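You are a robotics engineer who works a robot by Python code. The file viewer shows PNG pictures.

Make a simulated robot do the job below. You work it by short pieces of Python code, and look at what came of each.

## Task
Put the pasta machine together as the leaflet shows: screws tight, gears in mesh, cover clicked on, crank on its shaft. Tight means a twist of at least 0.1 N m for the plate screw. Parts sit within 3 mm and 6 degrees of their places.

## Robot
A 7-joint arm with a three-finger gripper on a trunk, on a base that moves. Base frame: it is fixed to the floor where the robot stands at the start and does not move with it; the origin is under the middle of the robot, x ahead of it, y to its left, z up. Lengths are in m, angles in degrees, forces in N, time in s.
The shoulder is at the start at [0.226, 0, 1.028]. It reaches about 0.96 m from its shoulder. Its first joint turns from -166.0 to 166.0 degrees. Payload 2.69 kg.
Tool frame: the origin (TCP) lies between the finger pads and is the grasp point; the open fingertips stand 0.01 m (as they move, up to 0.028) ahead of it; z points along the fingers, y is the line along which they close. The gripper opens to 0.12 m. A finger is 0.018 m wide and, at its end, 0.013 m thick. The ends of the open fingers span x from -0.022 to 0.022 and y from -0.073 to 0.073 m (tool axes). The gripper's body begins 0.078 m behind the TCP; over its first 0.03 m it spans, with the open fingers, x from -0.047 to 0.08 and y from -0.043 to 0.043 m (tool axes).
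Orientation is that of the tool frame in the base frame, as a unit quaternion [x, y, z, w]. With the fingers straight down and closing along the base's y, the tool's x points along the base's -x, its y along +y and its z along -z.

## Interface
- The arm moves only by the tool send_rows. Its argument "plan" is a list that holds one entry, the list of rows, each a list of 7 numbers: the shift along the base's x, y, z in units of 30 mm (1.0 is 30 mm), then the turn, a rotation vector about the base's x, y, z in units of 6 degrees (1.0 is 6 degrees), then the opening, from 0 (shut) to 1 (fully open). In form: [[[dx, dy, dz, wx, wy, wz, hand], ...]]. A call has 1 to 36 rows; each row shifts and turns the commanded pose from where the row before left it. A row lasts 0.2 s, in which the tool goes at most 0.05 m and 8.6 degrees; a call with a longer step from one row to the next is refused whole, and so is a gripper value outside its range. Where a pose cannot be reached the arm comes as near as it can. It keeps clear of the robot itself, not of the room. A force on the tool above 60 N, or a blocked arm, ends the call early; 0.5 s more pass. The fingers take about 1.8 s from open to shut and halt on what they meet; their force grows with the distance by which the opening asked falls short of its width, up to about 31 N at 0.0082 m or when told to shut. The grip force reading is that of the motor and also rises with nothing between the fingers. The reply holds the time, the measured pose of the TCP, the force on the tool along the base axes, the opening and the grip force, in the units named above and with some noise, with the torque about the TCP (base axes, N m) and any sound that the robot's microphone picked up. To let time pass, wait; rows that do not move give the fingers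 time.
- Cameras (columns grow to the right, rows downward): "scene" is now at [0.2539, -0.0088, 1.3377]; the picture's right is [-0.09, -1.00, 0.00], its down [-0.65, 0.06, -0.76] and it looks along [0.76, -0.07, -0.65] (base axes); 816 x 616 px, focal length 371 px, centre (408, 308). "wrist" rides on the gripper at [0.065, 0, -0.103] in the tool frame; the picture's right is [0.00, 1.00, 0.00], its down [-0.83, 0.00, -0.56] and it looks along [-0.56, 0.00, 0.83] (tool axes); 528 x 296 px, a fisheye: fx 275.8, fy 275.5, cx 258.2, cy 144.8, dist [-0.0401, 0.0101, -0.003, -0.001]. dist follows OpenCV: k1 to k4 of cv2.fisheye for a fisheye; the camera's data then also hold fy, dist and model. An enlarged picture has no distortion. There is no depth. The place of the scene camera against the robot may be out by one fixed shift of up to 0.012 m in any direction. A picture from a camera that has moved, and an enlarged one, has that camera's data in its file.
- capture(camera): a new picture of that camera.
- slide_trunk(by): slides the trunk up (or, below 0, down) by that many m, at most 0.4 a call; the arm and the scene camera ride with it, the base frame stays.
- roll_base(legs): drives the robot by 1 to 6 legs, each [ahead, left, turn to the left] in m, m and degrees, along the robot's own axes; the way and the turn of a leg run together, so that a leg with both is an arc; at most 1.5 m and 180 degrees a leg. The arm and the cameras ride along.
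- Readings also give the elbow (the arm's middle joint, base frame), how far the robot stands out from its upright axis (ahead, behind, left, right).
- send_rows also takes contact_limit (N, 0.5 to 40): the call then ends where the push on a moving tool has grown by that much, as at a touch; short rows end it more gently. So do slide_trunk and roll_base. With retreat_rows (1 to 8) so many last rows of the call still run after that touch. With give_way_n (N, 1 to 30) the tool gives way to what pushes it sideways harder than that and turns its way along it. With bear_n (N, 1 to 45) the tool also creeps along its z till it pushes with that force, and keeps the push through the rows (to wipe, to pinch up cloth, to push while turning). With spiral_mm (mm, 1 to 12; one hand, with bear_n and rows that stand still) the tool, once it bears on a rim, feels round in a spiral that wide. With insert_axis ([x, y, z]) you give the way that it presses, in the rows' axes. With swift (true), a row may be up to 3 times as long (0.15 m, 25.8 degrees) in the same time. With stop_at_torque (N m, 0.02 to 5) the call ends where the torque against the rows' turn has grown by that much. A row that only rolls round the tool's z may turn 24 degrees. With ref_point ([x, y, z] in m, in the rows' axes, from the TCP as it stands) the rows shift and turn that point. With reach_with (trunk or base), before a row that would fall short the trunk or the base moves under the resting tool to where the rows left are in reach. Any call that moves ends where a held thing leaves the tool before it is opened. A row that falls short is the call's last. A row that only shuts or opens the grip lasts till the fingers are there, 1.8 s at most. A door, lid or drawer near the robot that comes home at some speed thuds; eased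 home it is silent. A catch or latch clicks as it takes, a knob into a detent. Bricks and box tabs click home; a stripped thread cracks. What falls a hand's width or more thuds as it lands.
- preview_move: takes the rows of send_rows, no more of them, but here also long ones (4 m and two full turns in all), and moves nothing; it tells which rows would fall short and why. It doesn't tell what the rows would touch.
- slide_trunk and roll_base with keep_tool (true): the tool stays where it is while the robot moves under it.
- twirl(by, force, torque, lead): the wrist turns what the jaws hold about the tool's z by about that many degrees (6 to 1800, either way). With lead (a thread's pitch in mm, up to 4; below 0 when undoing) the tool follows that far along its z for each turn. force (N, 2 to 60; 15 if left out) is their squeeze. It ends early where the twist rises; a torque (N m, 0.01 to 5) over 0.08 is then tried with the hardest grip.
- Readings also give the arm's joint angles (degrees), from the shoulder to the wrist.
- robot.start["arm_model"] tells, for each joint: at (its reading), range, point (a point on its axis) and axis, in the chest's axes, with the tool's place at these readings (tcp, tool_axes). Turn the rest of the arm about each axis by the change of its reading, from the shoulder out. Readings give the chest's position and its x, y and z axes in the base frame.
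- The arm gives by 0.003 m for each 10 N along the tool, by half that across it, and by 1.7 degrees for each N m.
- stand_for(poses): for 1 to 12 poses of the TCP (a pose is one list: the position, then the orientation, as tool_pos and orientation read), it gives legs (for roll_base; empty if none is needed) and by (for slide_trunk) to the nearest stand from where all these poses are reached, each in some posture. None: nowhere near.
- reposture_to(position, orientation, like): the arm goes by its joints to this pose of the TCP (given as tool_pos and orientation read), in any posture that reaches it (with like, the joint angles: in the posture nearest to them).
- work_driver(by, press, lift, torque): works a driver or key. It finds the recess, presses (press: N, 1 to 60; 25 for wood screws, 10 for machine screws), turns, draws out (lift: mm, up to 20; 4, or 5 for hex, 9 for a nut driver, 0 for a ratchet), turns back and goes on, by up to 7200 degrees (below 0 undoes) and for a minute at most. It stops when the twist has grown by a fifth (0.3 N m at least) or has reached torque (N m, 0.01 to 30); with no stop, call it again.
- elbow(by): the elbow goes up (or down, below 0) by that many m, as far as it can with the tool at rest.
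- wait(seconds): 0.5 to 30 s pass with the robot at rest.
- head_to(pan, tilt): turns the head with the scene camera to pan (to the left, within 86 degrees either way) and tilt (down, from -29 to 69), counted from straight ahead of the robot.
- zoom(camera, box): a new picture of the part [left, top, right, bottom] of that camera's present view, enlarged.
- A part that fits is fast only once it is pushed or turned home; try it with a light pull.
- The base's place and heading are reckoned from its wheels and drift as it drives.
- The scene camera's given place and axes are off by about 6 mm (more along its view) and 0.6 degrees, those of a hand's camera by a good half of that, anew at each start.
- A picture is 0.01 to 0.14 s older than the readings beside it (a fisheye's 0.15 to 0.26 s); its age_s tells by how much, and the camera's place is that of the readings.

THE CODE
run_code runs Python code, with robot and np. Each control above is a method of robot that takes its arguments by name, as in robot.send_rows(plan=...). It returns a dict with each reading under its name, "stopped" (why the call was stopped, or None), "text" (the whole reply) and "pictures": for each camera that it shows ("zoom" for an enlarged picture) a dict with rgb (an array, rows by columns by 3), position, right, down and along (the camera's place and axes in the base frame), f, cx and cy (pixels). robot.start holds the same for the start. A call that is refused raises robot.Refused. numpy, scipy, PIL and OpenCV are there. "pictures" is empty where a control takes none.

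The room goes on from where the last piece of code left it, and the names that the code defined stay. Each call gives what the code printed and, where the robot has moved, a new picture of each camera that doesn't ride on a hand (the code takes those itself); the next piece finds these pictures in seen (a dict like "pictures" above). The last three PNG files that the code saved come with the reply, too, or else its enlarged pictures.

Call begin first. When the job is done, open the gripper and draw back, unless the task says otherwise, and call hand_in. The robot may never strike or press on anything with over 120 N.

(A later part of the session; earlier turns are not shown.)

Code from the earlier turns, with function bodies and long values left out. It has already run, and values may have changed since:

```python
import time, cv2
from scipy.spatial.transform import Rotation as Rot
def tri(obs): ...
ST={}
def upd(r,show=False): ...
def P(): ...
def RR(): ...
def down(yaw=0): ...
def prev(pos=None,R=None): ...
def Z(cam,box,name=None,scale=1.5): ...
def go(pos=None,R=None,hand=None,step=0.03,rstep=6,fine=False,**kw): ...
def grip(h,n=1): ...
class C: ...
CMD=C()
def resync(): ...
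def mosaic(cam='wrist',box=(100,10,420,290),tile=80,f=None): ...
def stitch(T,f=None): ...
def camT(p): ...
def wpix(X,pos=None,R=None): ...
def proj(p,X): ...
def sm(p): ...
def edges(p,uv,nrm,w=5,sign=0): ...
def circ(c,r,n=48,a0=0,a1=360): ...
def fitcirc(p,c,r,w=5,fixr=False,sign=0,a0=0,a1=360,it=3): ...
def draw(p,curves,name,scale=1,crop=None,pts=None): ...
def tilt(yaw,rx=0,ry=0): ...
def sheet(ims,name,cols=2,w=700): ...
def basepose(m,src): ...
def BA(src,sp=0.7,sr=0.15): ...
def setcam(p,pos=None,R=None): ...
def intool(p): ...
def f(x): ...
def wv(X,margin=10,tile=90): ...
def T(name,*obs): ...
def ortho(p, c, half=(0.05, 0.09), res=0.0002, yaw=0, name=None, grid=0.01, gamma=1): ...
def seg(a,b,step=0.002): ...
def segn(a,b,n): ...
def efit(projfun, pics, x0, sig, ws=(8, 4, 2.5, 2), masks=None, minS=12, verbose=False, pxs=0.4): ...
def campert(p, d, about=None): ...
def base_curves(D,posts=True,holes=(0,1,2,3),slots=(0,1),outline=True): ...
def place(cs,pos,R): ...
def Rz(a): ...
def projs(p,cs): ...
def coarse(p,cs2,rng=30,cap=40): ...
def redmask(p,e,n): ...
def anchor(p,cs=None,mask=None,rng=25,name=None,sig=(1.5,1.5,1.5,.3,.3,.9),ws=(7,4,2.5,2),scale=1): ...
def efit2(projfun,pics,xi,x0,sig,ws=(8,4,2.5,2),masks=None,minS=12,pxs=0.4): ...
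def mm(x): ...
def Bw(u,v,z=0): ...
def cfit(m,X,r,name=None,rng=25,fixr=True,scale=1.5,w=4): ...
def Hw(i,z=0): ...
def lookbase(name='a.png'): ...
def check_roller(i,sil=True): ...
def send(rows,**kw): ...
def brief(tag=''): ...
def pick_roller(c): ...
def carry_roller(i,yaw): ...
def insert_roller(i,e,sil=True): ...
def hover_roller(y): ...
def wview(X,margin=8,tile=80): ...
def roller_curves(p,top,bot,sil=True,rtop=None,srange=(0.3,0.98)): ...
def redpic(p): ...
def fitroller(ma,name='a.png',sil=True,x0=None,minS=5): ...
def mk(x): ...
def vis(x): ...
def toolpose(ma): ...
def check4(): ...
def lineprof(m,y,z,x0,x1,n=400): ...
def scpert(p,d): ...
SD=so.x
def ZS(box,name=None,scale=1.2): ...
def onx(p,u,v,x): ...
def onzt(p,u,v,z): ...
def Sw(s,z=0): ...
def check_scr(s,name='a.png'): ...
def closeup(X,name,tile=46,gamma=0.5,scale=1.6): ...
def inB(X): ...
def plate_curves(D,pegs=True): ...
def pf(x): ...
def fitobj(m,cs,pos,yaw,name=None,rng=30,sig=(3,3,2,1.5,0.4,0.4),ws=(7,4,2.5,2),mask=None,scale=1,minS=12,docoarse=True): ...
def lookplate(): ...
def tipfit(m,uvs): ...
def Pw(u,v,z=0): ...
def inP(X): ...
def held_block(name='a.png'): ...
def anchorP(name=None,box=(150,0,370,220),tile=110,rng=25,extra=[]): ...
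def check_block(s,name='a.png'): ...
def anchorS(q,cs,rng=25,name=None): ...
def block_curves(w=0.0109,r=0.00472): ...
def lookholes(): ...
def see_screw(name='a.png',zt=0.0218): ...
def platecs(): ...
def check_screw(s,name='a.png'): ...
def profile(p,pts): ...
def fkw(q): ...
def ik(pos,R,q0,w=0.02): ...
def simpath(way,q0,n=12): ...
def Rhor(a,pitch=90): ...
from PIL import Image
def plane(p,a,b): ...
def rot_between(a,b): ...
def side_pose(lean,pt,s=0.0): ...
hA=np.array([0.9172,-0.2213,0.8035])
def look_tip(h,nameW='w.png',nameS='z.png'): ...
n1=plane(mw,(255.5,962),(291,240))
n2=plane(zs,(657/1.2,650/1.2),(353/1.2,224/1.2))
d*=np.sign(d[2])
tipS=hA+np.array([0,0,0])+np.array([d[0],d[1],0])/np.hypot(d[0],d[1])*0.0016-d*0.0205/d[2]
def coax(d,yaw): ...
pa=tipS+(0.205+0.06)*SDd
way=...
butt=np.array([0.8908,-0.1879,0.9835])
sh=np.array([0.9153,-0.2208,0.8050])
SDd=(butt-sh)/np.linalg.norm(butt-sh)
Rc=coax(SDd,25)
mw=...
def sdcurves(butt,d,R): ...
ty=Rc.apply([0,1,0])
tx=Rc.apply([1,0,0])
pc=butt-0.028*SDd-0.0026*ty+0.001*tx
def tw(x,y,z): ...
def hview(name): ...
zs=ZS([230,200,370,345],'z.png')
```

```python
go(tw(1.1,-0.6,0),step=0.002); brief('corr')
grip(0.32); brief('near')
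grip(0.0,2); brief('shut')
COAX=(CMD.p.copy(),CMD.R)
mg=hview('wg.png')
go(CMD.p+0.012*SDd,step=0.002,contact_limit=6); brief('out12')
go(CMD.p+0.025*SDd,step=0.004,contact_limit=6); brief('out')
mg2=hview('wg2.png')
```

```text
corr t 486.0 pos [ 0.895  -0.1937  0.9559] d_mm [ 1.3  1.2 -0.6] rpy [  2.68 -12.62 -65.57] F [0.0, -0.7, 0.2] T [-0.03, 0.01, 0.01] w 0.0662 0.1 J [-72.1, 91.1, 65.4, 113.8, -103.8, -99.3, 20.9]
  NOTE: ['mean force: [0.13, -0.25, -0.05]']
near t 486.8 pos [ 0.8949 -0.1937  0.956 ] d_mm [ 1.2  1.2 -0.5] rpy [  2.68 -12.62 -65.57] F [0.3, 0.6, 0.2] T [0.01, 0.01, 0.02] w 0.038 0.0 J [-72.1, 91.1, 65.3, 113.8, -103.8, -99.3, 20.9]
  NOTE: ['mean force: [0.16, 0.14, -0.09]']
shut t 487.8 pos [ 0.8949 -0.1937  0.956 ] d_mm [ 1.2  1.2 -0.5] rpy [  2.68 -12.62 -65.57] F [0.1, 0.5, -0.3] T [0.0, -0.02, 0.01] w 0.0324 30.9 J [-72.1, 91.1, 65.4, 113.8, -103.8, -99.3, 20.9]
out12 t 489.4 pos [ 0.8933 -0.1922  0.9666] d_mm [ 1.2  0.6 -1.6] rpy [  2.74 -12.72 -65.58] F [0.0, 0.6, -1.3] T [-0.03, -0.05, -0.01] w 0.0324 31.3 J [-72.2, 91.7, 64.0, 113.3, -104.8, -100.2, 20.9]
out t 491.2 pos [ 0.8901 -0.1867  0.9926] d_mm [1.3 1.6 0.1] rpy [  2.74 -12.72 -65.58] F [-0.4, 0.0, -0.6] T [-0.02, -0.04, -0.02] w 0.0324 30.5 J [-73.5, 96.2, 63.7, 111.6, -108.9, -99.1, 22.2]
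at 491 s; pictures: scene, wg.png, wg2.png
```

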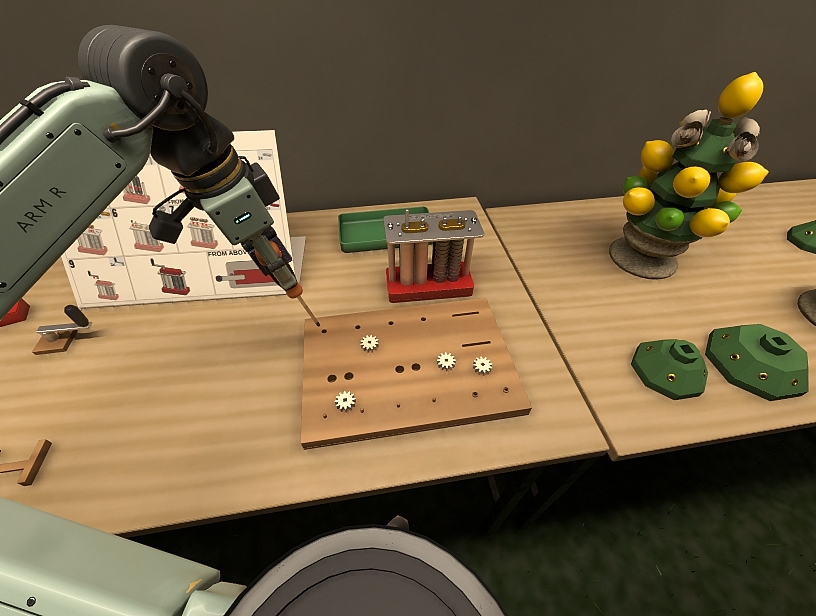

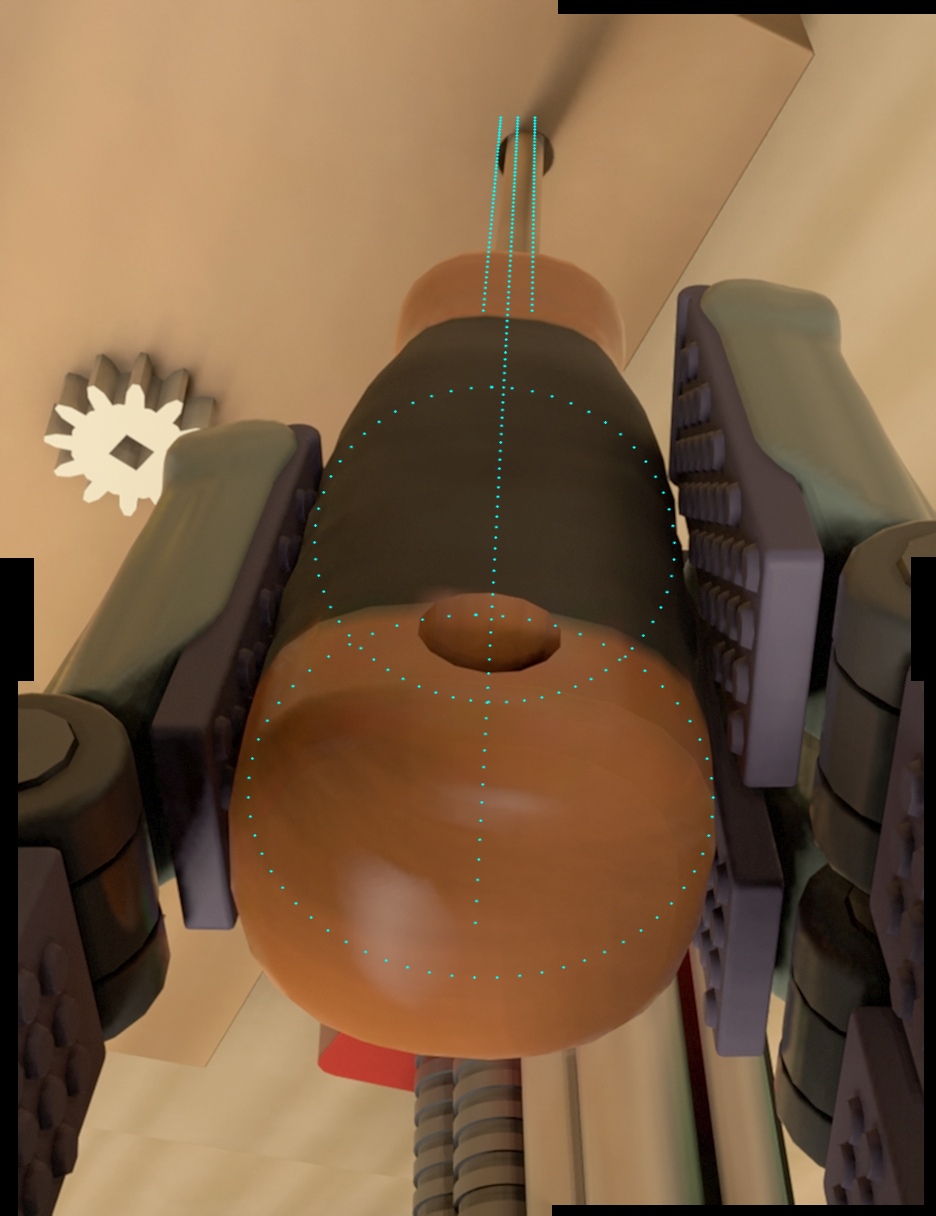

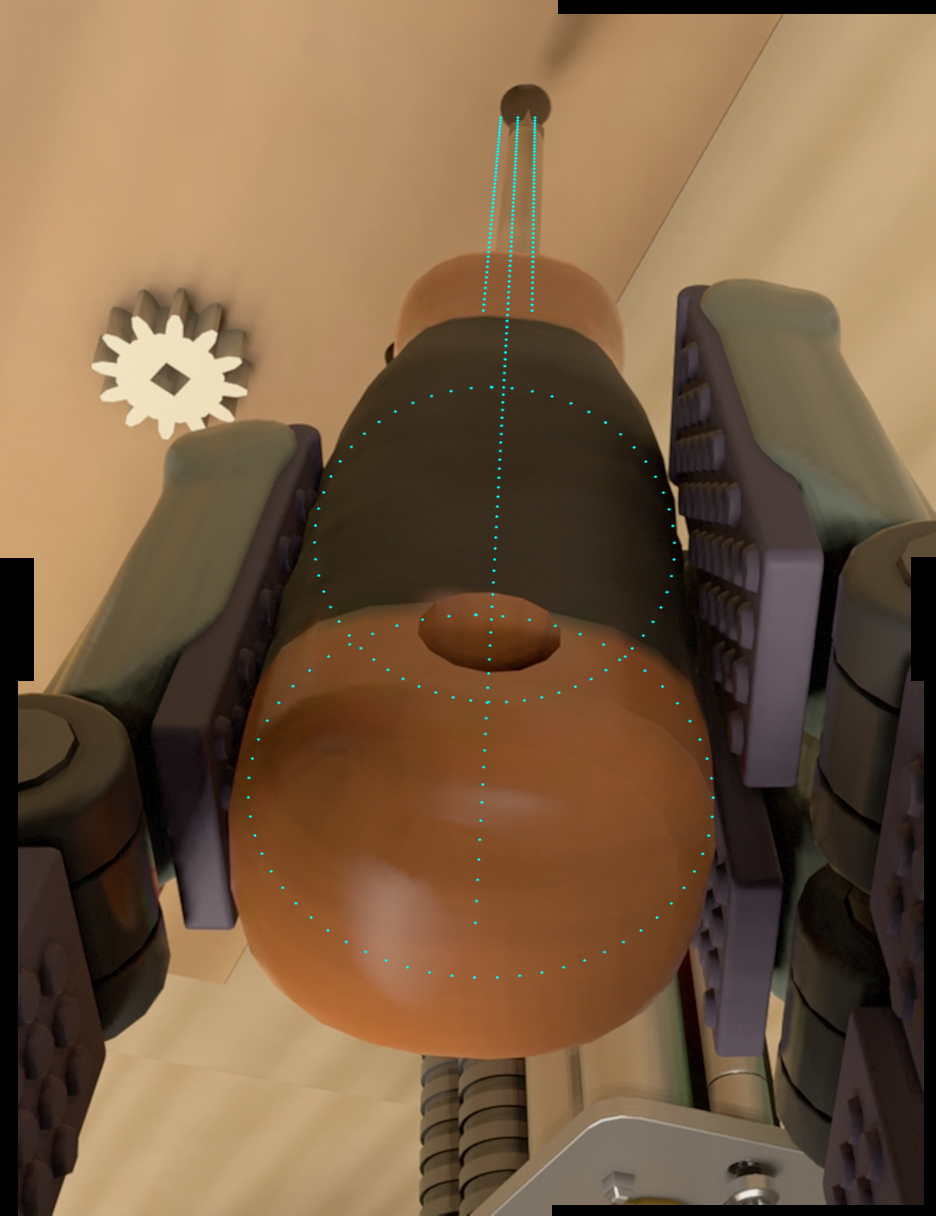

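```python
go(CMD.p+[0,0,0.03],step=0.015)
go([0.90,-0.25,1.06],down(-65),rstep=4); brief('vert'); print(ST['elbow'])
S1=Bw(0,75,0); S2=Bw(0,-75,0); print(S1,S2)
for S in (S1,S2):
    prev([S[0],S[1],1.125],down(-65))
q=simpath([(CMD.p.copy(),CMD.R),([0.95,-0.3,1.15],down(-65)),([S1[0],S1[1],1.125],down(-65)),([S2[0],S2[1],1.125],down(-65))],ST['joint angles'])
```

```text
vert t 493.3 pos [ 0.8985 -0.2488  1.0608] d_mm [-1.5  1.2  0.8] rpy [  0.19  -0.29 -65.25] F [-0.7, -0.7, -1.4] T [0.01, 0.0, 0.03] w 0.0324 31.1 J [-59.9, 111.8, 66.6, 101.0, -117.0, -106.7, 15.8]
[0.652, -0.0096, 1.1731]
[ 1.0275 -0.3586  0.8048] [ 1.0212 -0.5085  0.8048]
every row is in reach
every row is in reach
   [ 0.95 -0.3   1.15] [ -44.  121.   69.   77. -118. -114.   20.] err 0.0 elbow [ 0.7  -0.09  1.22]
   [ 1.0275 -0.3586  1.125 ] [ -26.  119.   79.   58. -111. -113.   25.] err 0.0 elbow [ 0.76 -0.18  1.21]
   [ 1.0212 -0.5085  1.125 ] [  -4.  120.   85.   45. -109. -114.   18.] err 0.0 elbow [ 0.77 -0.29  1.2 ]
at 493 s; pictures: scene
```

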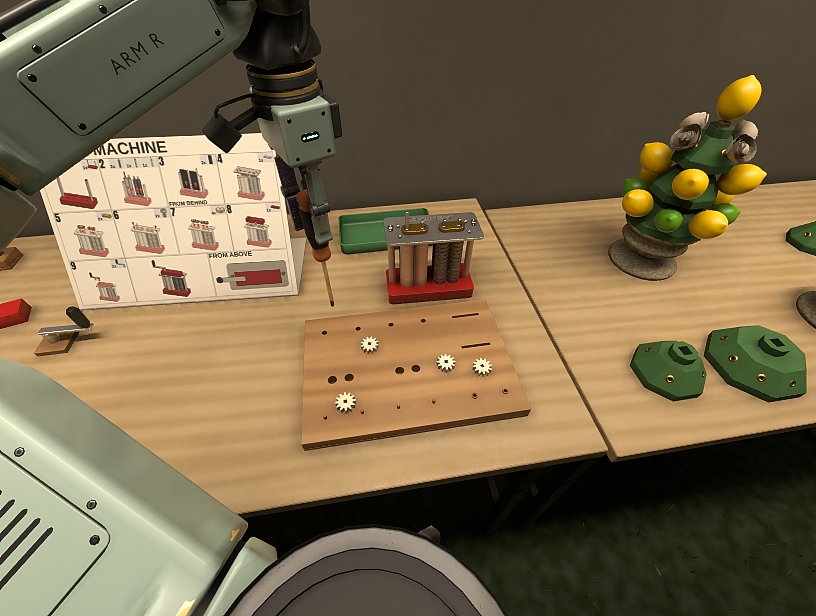

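```python
print({k:v for k,v in ST.items() if k not in('text',)})
from scipy.optimize import minimize
RG=np.array(robot.start['arm_model']['range'])
def best_margin(pos,R,q0):
    def con(x):
        o=fkw(x[:7]); p,Rr=o[0],o[1]
        Rr=Rr if isinstance(Rr,Rot) else Rot.from_matrix(Rr)
        return np.r_[(p-pos)*100,(Rr*R.inv()).as_rotvec(degrees=True)]
    r=minimize(lambda x:-x[7],np.r_[q0,0],constraints=[{'type':'eq','fun':con},{'type':'ineq','fun':lambda x:np.r_[x[:7]-RG[:,0]-x[7],RG[:,1]-x[:7]-x[7]]}],method='SLSQP',options={'maxiter':200})
    return r.x,np.abs(con(r.x)).max()
for dx in (0,0.04,0.08,0.12,0.16):
    for S in (S1,S2):
        x,e=best_margin(np.array([S[0]-dx,S[1],1.122]),down(-65),[-26,119,79,58,-111,-113,25]); print(dx,x.round(0),round(e,2))
```

```text
{'stopped': None, 'time_s': 493.3, 'tool_pos': [0.8985, -0.2488, 1.0608], 'orientation': [0.539, 0.842, 0.0, 0.003], 'force': [-0.7, -0.7, -1.4], 'torque': [0.01, 0.0, 0.03], 'grip_width': 0.0324, 'finger_force': 31.1, 'joint angles': [-59.9, 111.8, 66.6, 101.0, -117.0, -106.7, 15.8], 'elbow': [0.652, -0.0096, 1.1731], 'trunk travel left (down, up)': [-0.605, 0.008], 'robot x, y, heading': [0.2384, -0.2815, 0.2], 'stands out': [0.714, 0.306, 0.339, 0.306], 'chest position': [0.3623, -0.2809, 1.0289], 'chest axes': [[1.0, 0.0053, 0.0001], [-0.0053, 1.0, -0.0002], [-0.0001, 0.0002, 1.0]], 'head pan, tilt': [-10.0, 48.0], 'arm_model': {'at': [-105.09, 108.17, 64.48, 103.25, -114.87, -109.07, -6.61], 'range': [[-164.0, 164.0], [-66.0, 124.0], [-147.0, 147.0], [2.0, 147.0], [-164.0, 164.0], [-115.0, 115.0], [-172.0, 172.0]], 'point': [[0.1, 0.0, 0.1], [0.1, 0.0, 0.0], [0.0733, 0.0991, 0.0337], [0.043, 0.334, 0.1267], [0.1499, 0.3539, 0.1784], [0.3798, 0.3275, 0.2585], [0.3798, 0.3275, 0.1885]], 'axis':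 [[0.0, 0.0, -1.0], [0.9655, 0.2603, 0.0], [-0.2473, 0.9174, 0.3119], [0.3427, 0.3839, -0.8574], [0.9389, -0.1079, 0.327], [-0.1142, -0.9935, 0.0001], [0.0002, -0.0001, -1.0]], 'slides': [False, False, False, False, False, False, False], 'tcp': [0.3798, 0.3275, 0.0231], 'tool_axes': [[-1.0, -0.001, -0.0002], [-0.001, 1.0, -0.0001], [0.0002, -0.0001, -1.0]]}, "joints allow a turn about the tool's z of": [160.0, -190.0], 'mean force': [0.16, 0.14, -0.09], 'stopped in row 11': "the force on the tool changed by as much as was asked; the commanded pose now lies on the row's line, as far along as the tool got", 'stopped in row 12': "the force on the tool changed by as much as was asked; the commanded pose now lies on the row's line, as far along as the tool got", 'out of reach, approached as far as the arm can': 'row 1', 'stopped in row 6': "the force on the tool changed by as much as was asked; the commanded pose now lies on the row's line, as far along as the tool got", 'stopped in row 2': "the force on the tool changed by as much as was asked; the commanded pose now lies on the row's line, as far along as the tool got", 'stopped in row 14': "the force on the tool changed by as much as was asked; the commanded pose now lies on the row's line, as far along as the tool got", 'stopped in row 7': "the force on the tool changed by as much as was asked; the commanded pose now lies on the row's line, as far along as the tool got", 'stopped in row 13': "the force on the tool changed by as much as was asked; the commanded pose now lies on the row's line, as far along as the tool got", 'stopped in row 9': "the force on the tool changed by as much as was asked; the commanded pose now lies on the row's line, as far along as the tool got", 'stopped in row 20': "the force on the tool changed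 by as much as was asked; the commanded pose now lies on the row's line, as far along as the tool got", 'stopped in row 4': "the force on the tool changed by as much as was asked; the commanded pose now lies on the row's line, as far along as the tool got"}
0 [ -26.  121.   82.   59. -114. -112.   26.    3.] 0.0
0 [  -4.  121.   88.   46. -112. -112.   18.    3.] 0.0
0.04 [ -33.  120.   76.   71. -116. -111.   19.    4.] 0.0
0.04 [ -11.  121.   81.   60. -114. -112.    9.    3.] 0.0
0.08 [ -38.  120.   71.   81. -118. -111.   12.    4.] 0.0
0.08 [ -16.  120.   76.   71. -116. -111.    2.    4.] 0.0
0.12 [ -43.  120.   67.   89. -121. -111.    7.    4.] 0.0
0.12 [ -20.  120.   72.   80. -118. -111.   -5.    4.] 0.0
0.16 [ -47.  119.   62.   97. -125. -110.    2.    5.] 0.0
0.16 [ -22.  120.   68.   88. -121. -111.  -12.    4.] 0.0
at 493 s; pictures: none, as the robot has not moved
```

```python
TIP=np.array([-0.0003,0.0017,0.178])
def tipviews(tag,extra=[],gamma=0.8):
    t=CMD.p+CMD.R.apply(TIP)
    m=wv([t+CMD.R.apply(v) for v in ([0.012,0,0],[-0.012,0,0],[0,0.014,0],[0,-0.014,0],[0,0,-0.02])]+list(extra),margin=2,tile=50)
    m['rgb']=np.clip(255*(m['rgb']/255.)**gamma,0,255).astype('uint8')
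    s0=robot.capture(camera='scene')['pictures']['scene']; c=proj(scpert(s0,SD),t)[0]
    z=ZS([int(c[0]-34),int(c[1]-30),int(c[0]+34),int(c[1]+21)],None)
    return m,z,t
def crop(p,X,half=100,scale=3,marks=[]):
    c=proj(p,X)[0]; x0,y0=int(c[0]-half),int(c[1]-half)
    M=np.array([[scale,0,-x0*scale],[0,scale,-y0*scale]],float)
    im=cv2.warpAffine(p['rgb'],M,(int(2*half*scale),int(2*half*scale)),flags=cv2.INTER_CUBIC)
    for k,Y in enumerate(marks):
        for u in proj(p,Y):
            cv2.circle(im,(int(round((u[0]-x0)*scale)),int(round((u[1]-y0)*scale))),2,[(0,255,255),(255,0,255),(0,255,0)][k%3],-1)
    return im,(x0,y0,scale)
def uncrop(info,u,v): return (info[0]+u/info[2],info[1]+v/info[2])
OB=[];ims=[]
for yaw in (-65,-155,25):
    go(R=down(yaw),rstep=8); brief(str(yaw))
    m,z,t=tipviews('a')
    a,ia=crop(m,t,70,3,[t]); b,ib=crop(z,t,70,3,[t])
    OB.append((m,z,ia,ib,CMD.p.copy(),CMD.R,P().copy(),RR())); ims.append(np.vstack([a,b]))
Image.fromarray(np.hstack(ims)).save('t.png')
```

```text
NOTE: ['mean force: [-0.38, -0.54, -0.77]']
-65 t 493.5 pos [ 0.8987 -0.2488  1.0606] d_mm [-1.3  1.2  0.6] rpy [  0.09  -0.35 -65.25] F [-0.3, -0.2, -1.4] T [0.03, 0.01, -0.02] w 0.0324 30.8 J [-60.0, 111.7, 66.6, 101.1, -117.0, -106.6, 15.9]
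-155 t 496.3 pos [ 0.9021 -0.248   1.059 ] d_mm [ 2.1  2.  -1. ] rpy [   0.06   -0.25 -155.63] F [-0.3, -0.1, -1.2] T [-0.01, 0.01, 0.0] w 0.0324 30.9 J [-58.4, 109.3, 65.2, 100.5, -115.0, -109.3, 105.2]
25 t 501.3 pos [ 0.9012 -0.2484  1.0596] d_mm [ 1.2  1.6 -0.4] rpy [ 0.    0.   24.82] F [0.7, -0.7, 0.3] T [0.05, 0.01, -0.02] w 0.0324 30.7 J [-61.5, 116.1, 69.9, 100.5, -120.1, -102.8, -71.6]
at 501 s; pictures: scene, t.png
```

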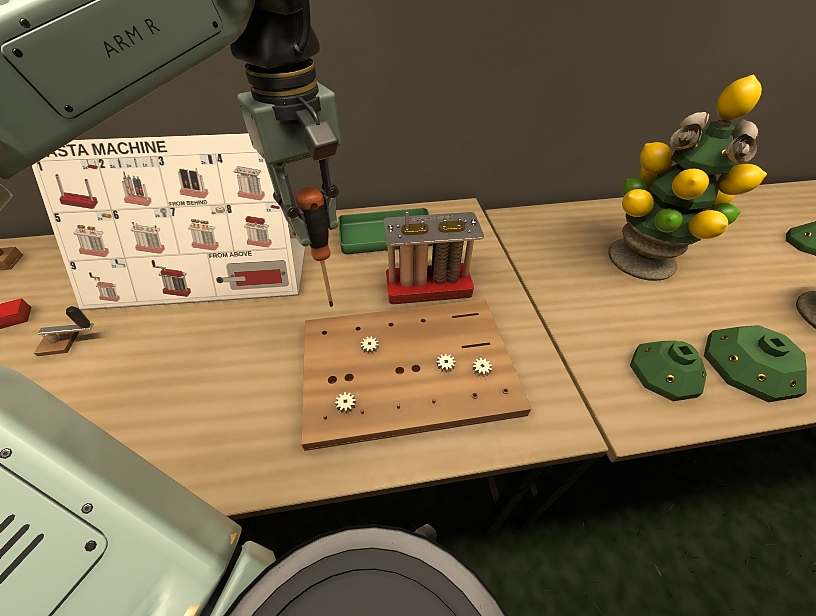

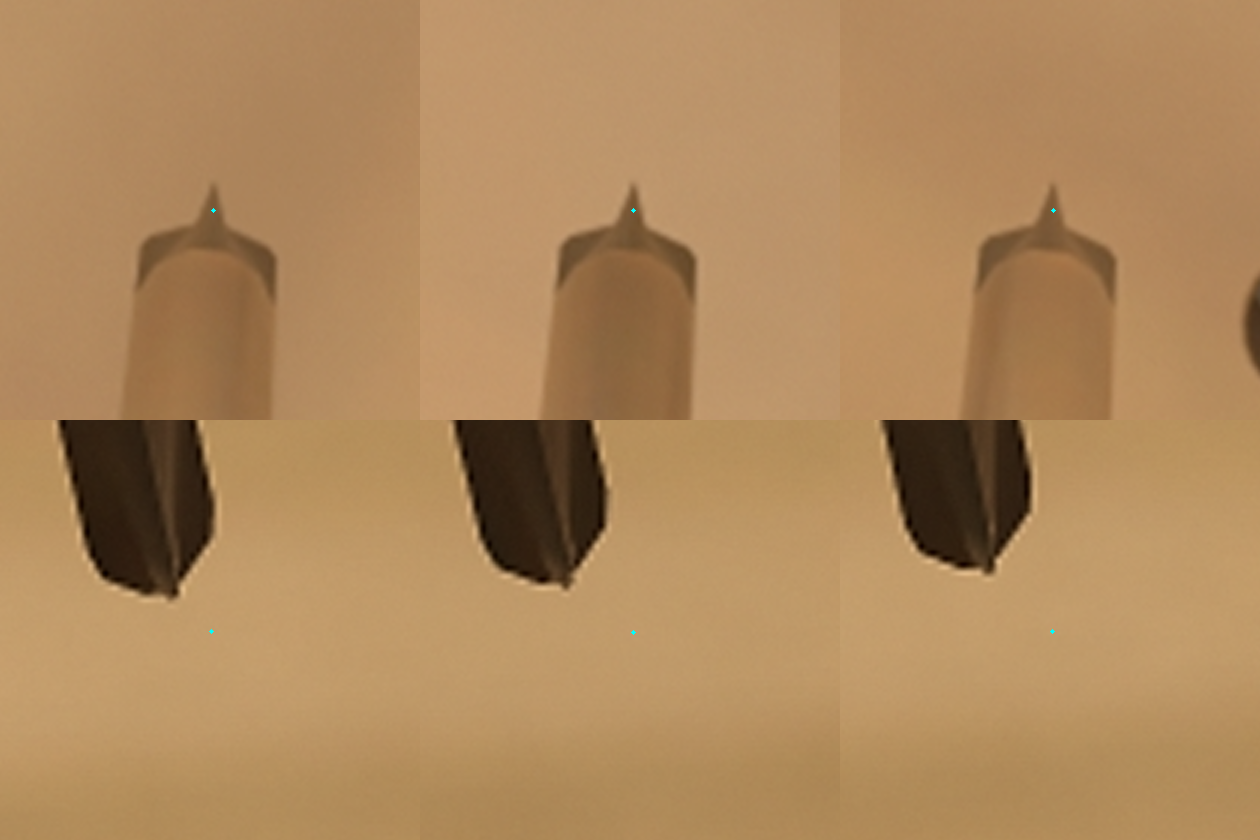

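```python
TIP=np.array([-0.0005,0.0016,0.177])
def tip_to(X,R=None,**kw):
    R=CMD.R if R is None else R
    return go(np.array(X)-R.apply(TIP),R,**kw)
H1=np.array([S1[0],S1[1],0.938]); H2=np.array([S2[0],S2[1],0.938])
tip_to([0.94,-0.29,0.955],down(-80),rstep=8,step=0.02); brief('a')
tip_to([1.01,-0.32,0.955],step=0.015); brief('b')
tip_to(H1+[0,0,0.014],step=0.008,contact_limit=3); brief('over'); print(ST['elbow'])
def screwlook(H,name='t.png'):
    m,z,t=tipviews('a',extra=[H+v for v in ([0.012,0,0],[-0.012,0,0],[0,0.012,0],[0,-0.012,0])])
    a,ia=crop(m,(t+H)/2,110,3,[t,H,circ(H,0.00433,24)]); b,ib=crop(z,(t+H)/2,110,3,[t,H,circ(H,0.00433,24)])
    Image.fromarray(np.hstack([a,b])).save(name); return m,z,ia,ib,t
m,z,ia,ib,t=screwlook(H1)
```

```text
a t 504.5 pos [ 0.9368 -0.2887  1.1305] d_mm [-1.5  1.1 -1.5] rpy [  0.06  -0.25 -80.34] F [0.2, -0.2, 0.5] T [-0.02, 0.02, 0.0] w 0.0324 30.6 J [-46.7, 115.9, 65.0, 83.8, -116.0, -115.1, 31.7]
b t 506.2 pos [ 1.0074 -0.3177  1.1302] d_mm [-0.9  2.1 -1.8] rpy [ -0.1   -0.24 -80.18] F [-0.2, -0.4, -1.3] T [0.03, 0.0, 0.0] w 0.0324 31.1 J [-33.2, 116.6, 72.2, 65.6, -109.4, -115.7, 39.3]
over t 508.2 pos [ 1.0263 -0.354   1.129 ] d_mm [0.5 4.4 0. ] rpy [ -0.1   -0.24 -80.18] F [-0.8, -0.2, -0.6] T [-0.03, 0.0, 0.01] w 0.0324 30.9 J [-25.8, 117.2, 75.5, 58.9, -108.0, -115.3, 39.7]
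[0.7624, -0.1718, 1.1989]
at 508 s; pictures: scene, t.png
```

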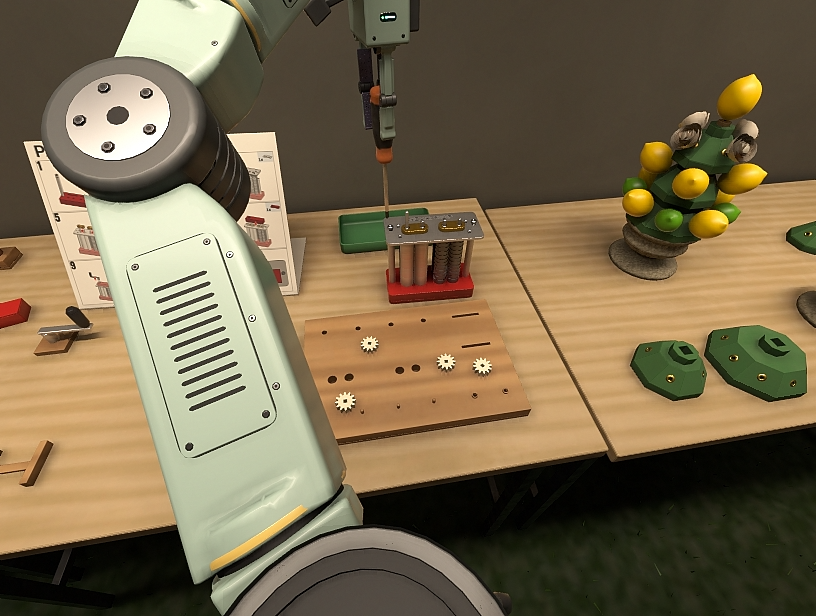

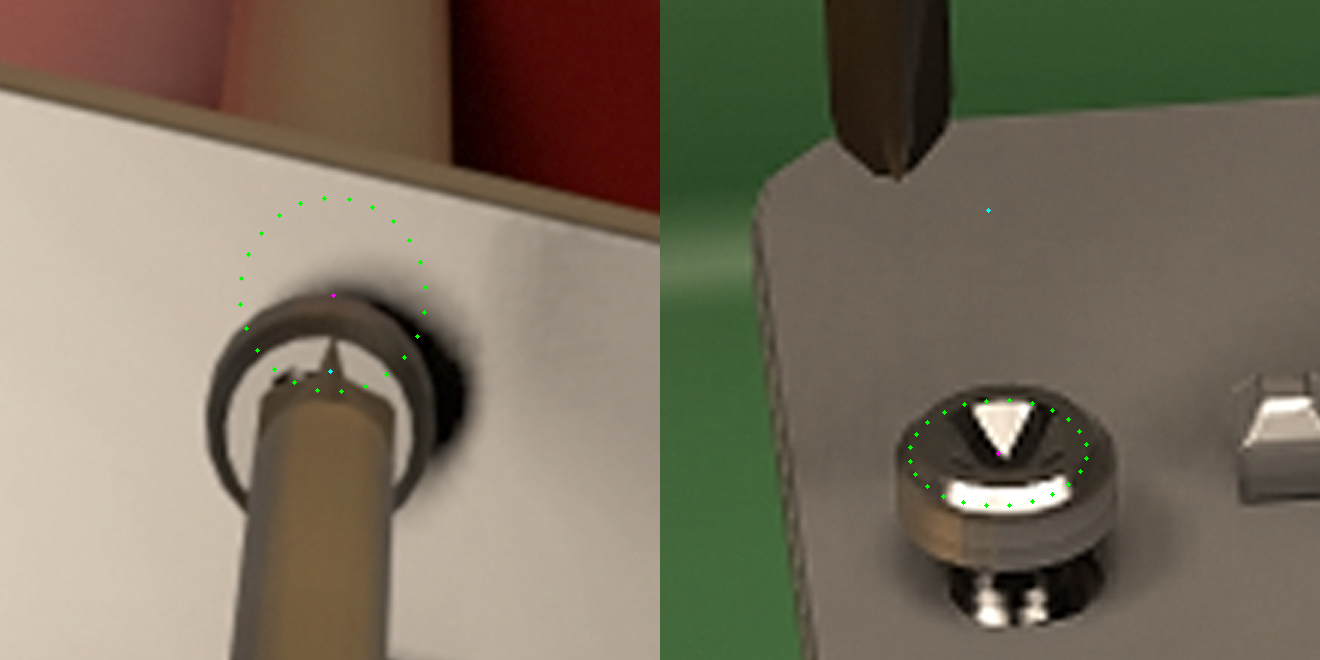

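```python
go(CMD.p+CMD.R.apply([-0.0056,-0.0007,0])+[0,0,-0.005],step=0.003,contact_limit=3)
r=upd(robot.elbow(by=0.015)); brief('elb'); print(ST['elbow'])
go(CMD.p+[0,0,-0.004],step=0.002,contact_limit=3); brief('low')
m,z,ia,ib,t=screwlook(H1); print(t-H1)
```

```text
elb t 509.9 pos [ 1.0282 -0.3613  1.1227] d_mm [ 2.1  2.8 -1.3] rpy [ -0.1   -0.24 -80.02] F [-0.5, -0.4, -0.6] T [-0.02, 0.0, -0.01] w 0.0324 31.1 J [-26.3, 120.8, 82.5, 59.5, -114.4, -110.8, 40.6]
[0.7508, -0.1738, 1.2188]
low t 510.6 pos [ 1.0267 -0.3612  1.1185] d_mm [ 0.6  2.9 -1.5] rpy [ -0.18  -0.15 -80.18] F [-0.4, -0.3, -0.7] T [0.03, 0.0, 0.02] w 0.0324 30.1 J [-26.8, 120.4, 82.2, 60.7, -114.4, -110.4, 40.0]
[ 0.0003 -0.0056  0.005 ]
at 511 s; pictures: scene, t.png
```

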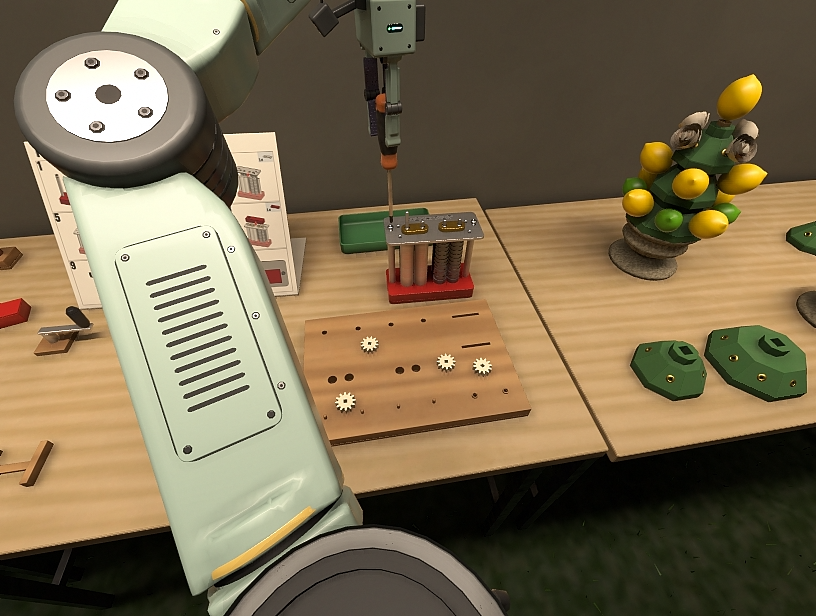

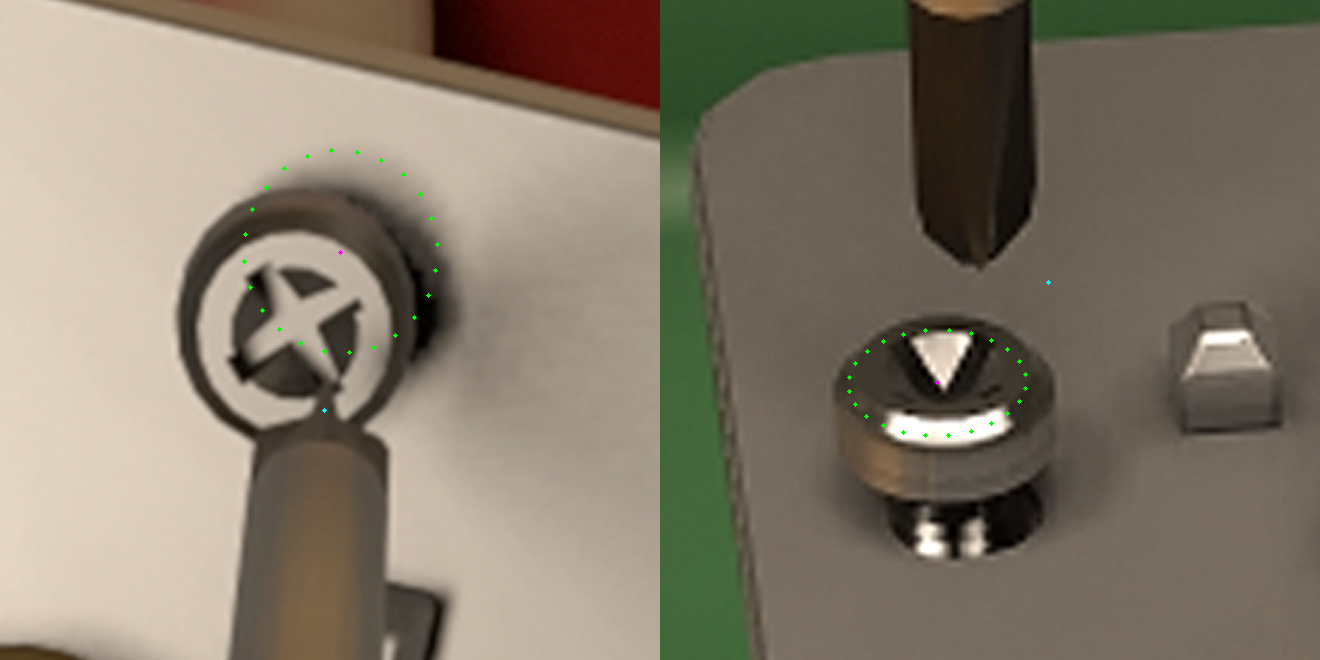

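```python
go(CMD.p+CMD.R.apply([0.0021,-0.0013,0]),step=0.002,contact_limit=3); brief('corr')
m,z,ia,ib,t=screwlook(H1); print(t-H1)
```

```text
corr t 511.5 pos [ 1.0235 -0.3593  1.1187] d_mm [-0.9  2.9 -1.3] rpy [ -0.1   -0.24 -80.18] F [0.1, -0.2, -0.3] T [0.03, 0.02, 0.0] w 0.0324 30.9 J [-27.6, 120.4, 81.7, 61.6, -114.6, -110.3, 39.6]
[-0.0014 -0.0038  0.005 ]
at 512 s; pictures: scene, t.png
```

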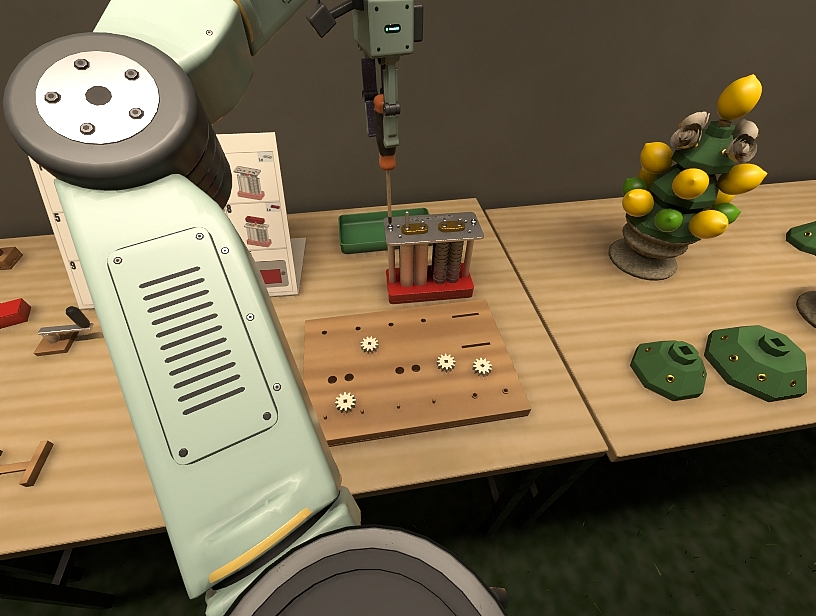

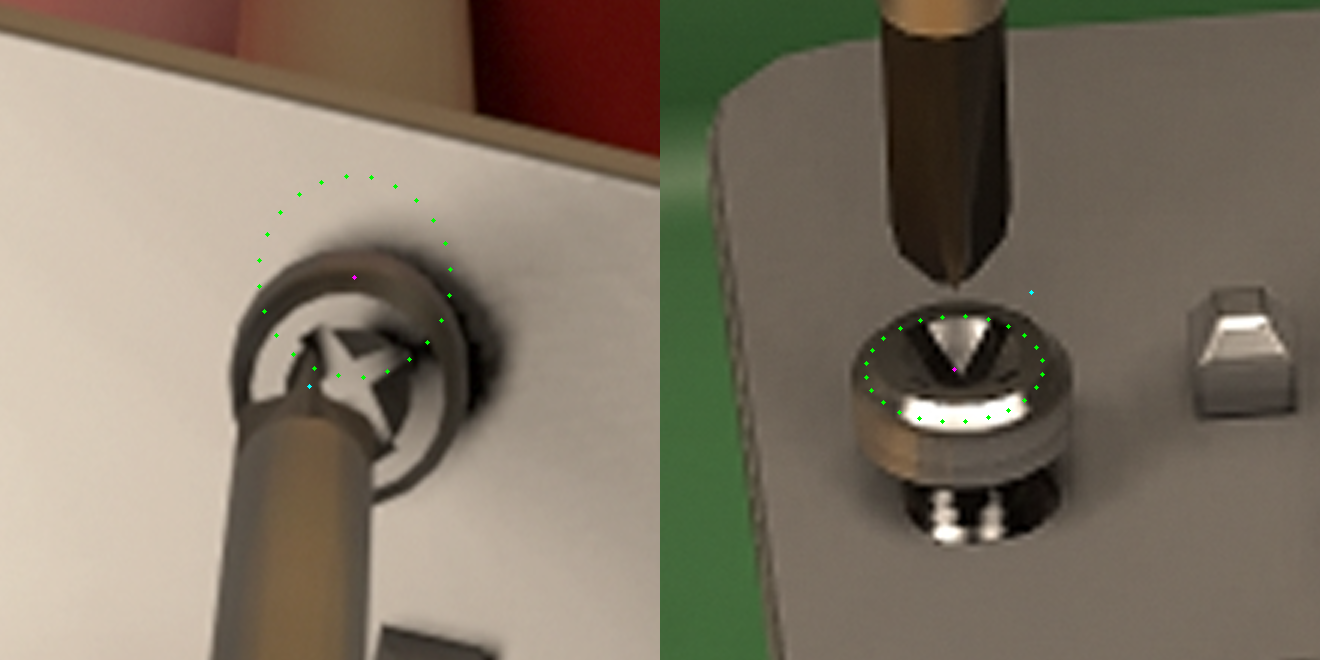

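```python
go(CMD.p+CMD.R.apply([-0.0005,0.0012,0]),step=0.002,contact_limit=3); brief('corr')
m,z,ia,ib,t=screwlook(H1); print(t-H1)
```

```text
corr t 512.2 pos [ 1.0258 -0.3592  1.1189] d_mm [ 0.1  3.3 -1.1] rpy [ -0.18  -0.15 -80.18] F [-0.4, -0.3, -0.5] T [0.0, 0.01, 0.01] w 0.0324 30.6 J [-27.0, 120.4, 81.9, 60.7, -114.4, -110.6, 40.0]
[-0.0001 -0.0041  0.005 ]
at 512 s; pictures: scene, t.png
```

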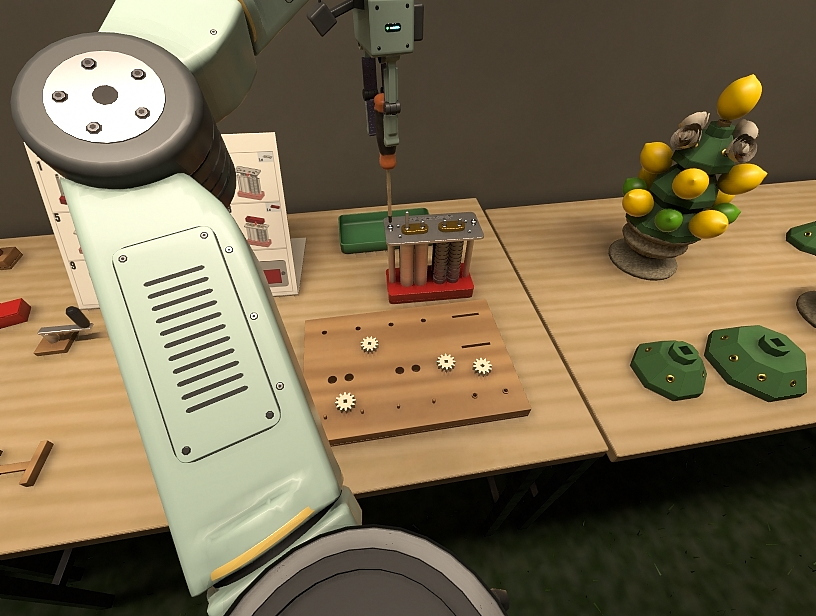

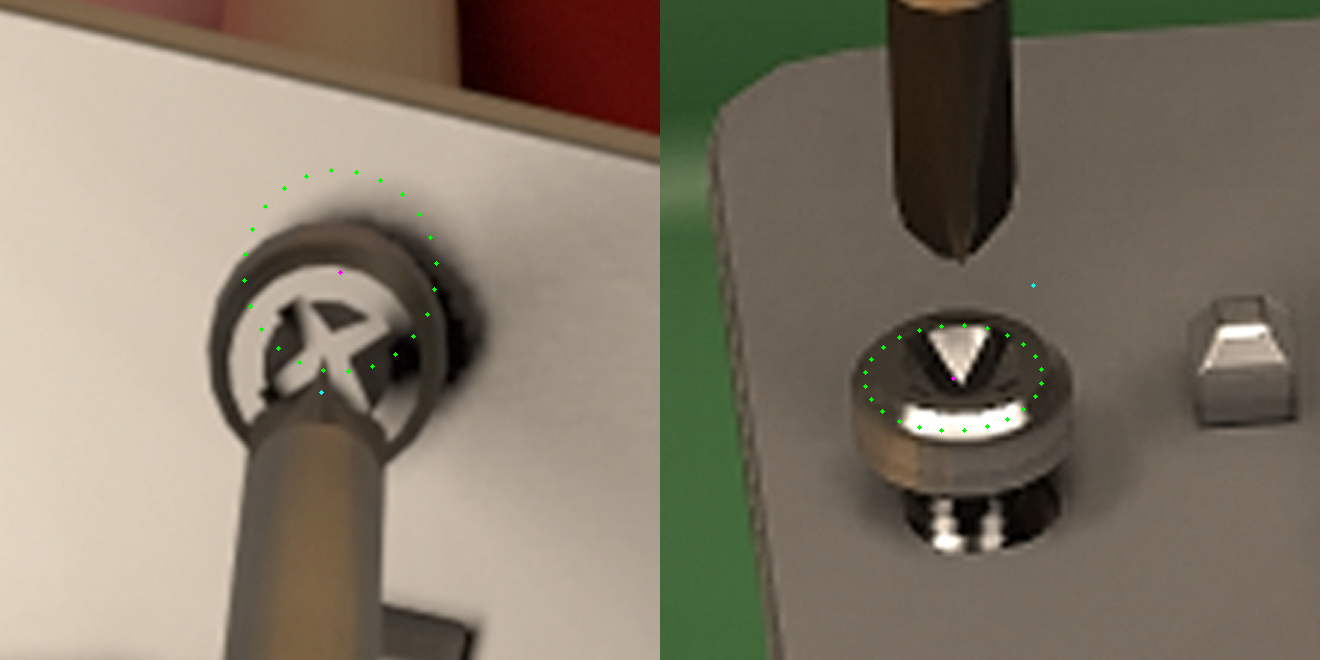

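```python
PRE1=(CMD.p.copy(),CMD.R,P().copy(),RR())
r=upd(robot.work_driver(by=2500,press=10,lift=4,torque=0.22)); print(r['text']); resync(); brief('wd')
m,z,ia,ib,t=screwlook(H1); print(t-H1)
```

```text
time_s: 572.1
tool_pos: [1.0278, -0.3603, 1.1133]
orientation: [0.997, 0.082, -0.003, -0.004]
force: [-0.5, -0.5, -0.4]
torque: [-0.02, 0.01, -0.01]
grip_width: 0.0324
finger_force: 30.8
joint angles: [-25.2, 113.8, 72.6, 60.9, -104.0, -116.3, 128.3]
elbow: [0.7705, -0.1716, 1.1835]
trunk travel left (down, up): [-0.607, 0.007]
robot x, y, heading: [0.2384, -0.2815, 0.2]
stands out: [0.881, 0.306, 0.306, 0.306]
chest position: [0.3621, -0.2802, 1.03]
chest axes: [[1.0, 0.0053, -0.0001], [-0.0053, 1.0, 0.0], [0.0001, 0.0, 1.0]]
head pan, tilt: [-10.0, 48.0]
turned: 868.0
wd t 572.1 pos [ 1.0278 -0.3603  1.1133] d_mm [0. 0. 0.] rpy [  -0.48   -0.3  -170.6 ] F [-0.5, -0.5, -0.4] T [-0.02, 0.01, -0.01] w 0.0324 30.8 J [-25.2, 113.8, 72.6, 60.9, -104.0, -116.3, 128.3]
[-0.0011 -0.002  -0.0017]
at 572 s; pictures: scene, t.png
```

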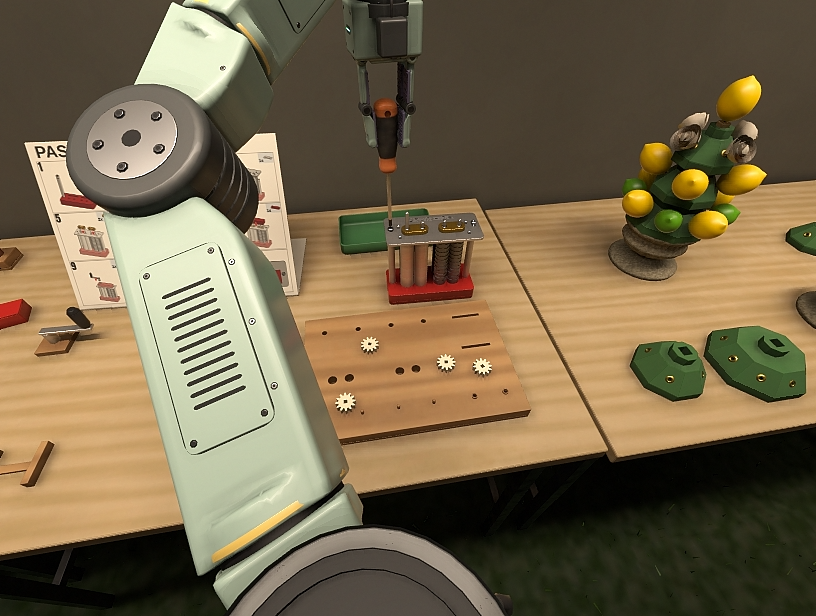

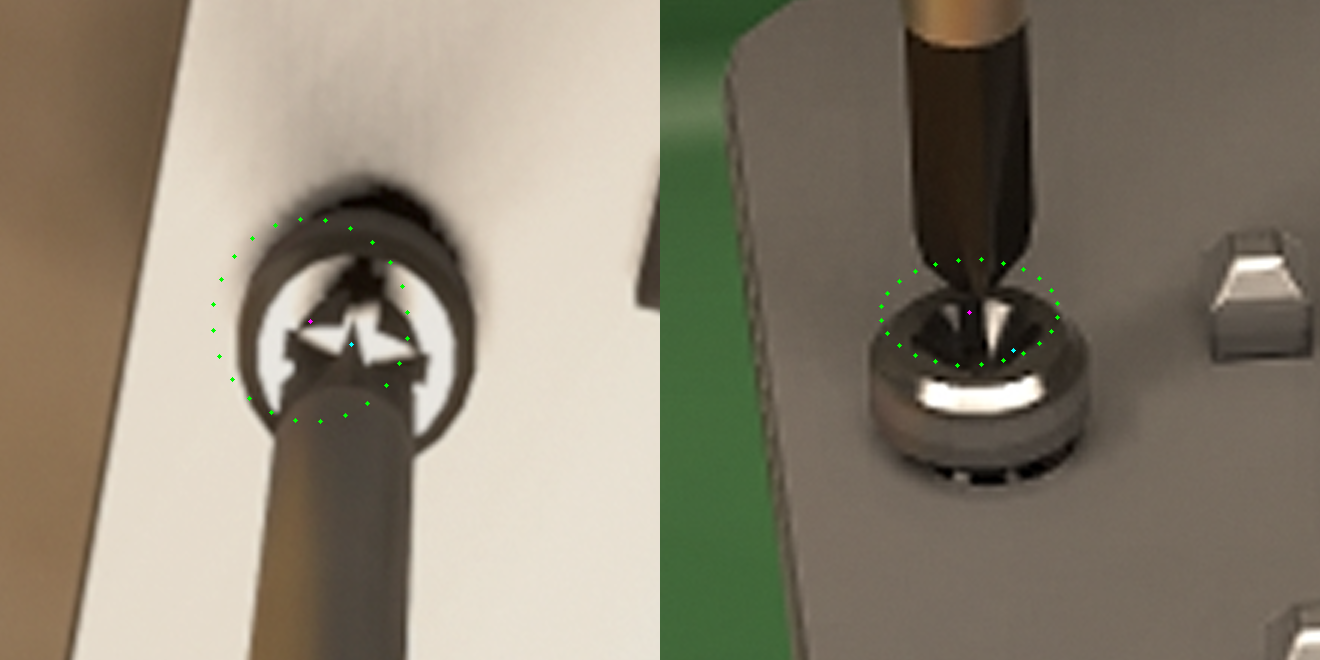

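```python
r=upd(robot.work_driver(by=2500,press=10,lift=4,torque=0.22)); print(r['text'].split('head pan')[1]); resync(); brief('wd')
m,z,ia,ib,t=screwlook(H1-[0,0,0.0035]); print(t-H1)
```

```text
, tilt: [-10.0, 48.0]
turned: 703.0
stopped: the twist has grown
wd t 610.8 pos [ 1.0267 -0.3601  1.1066] d_mm [0. 0. 0.] rpy [  -0.66   -0.08 -131.95] F [-0.5, 0.5, -0.2] T [0.07, 0.13, -0.02] w 0.0324 30.7 J [-25.6, 111.8, 71.1, 62.9, -102.4, -116.5, 88.5]
[-0.0016 -0.0017 -0.0084]
at 611 s; pictures: scene, t.png
```

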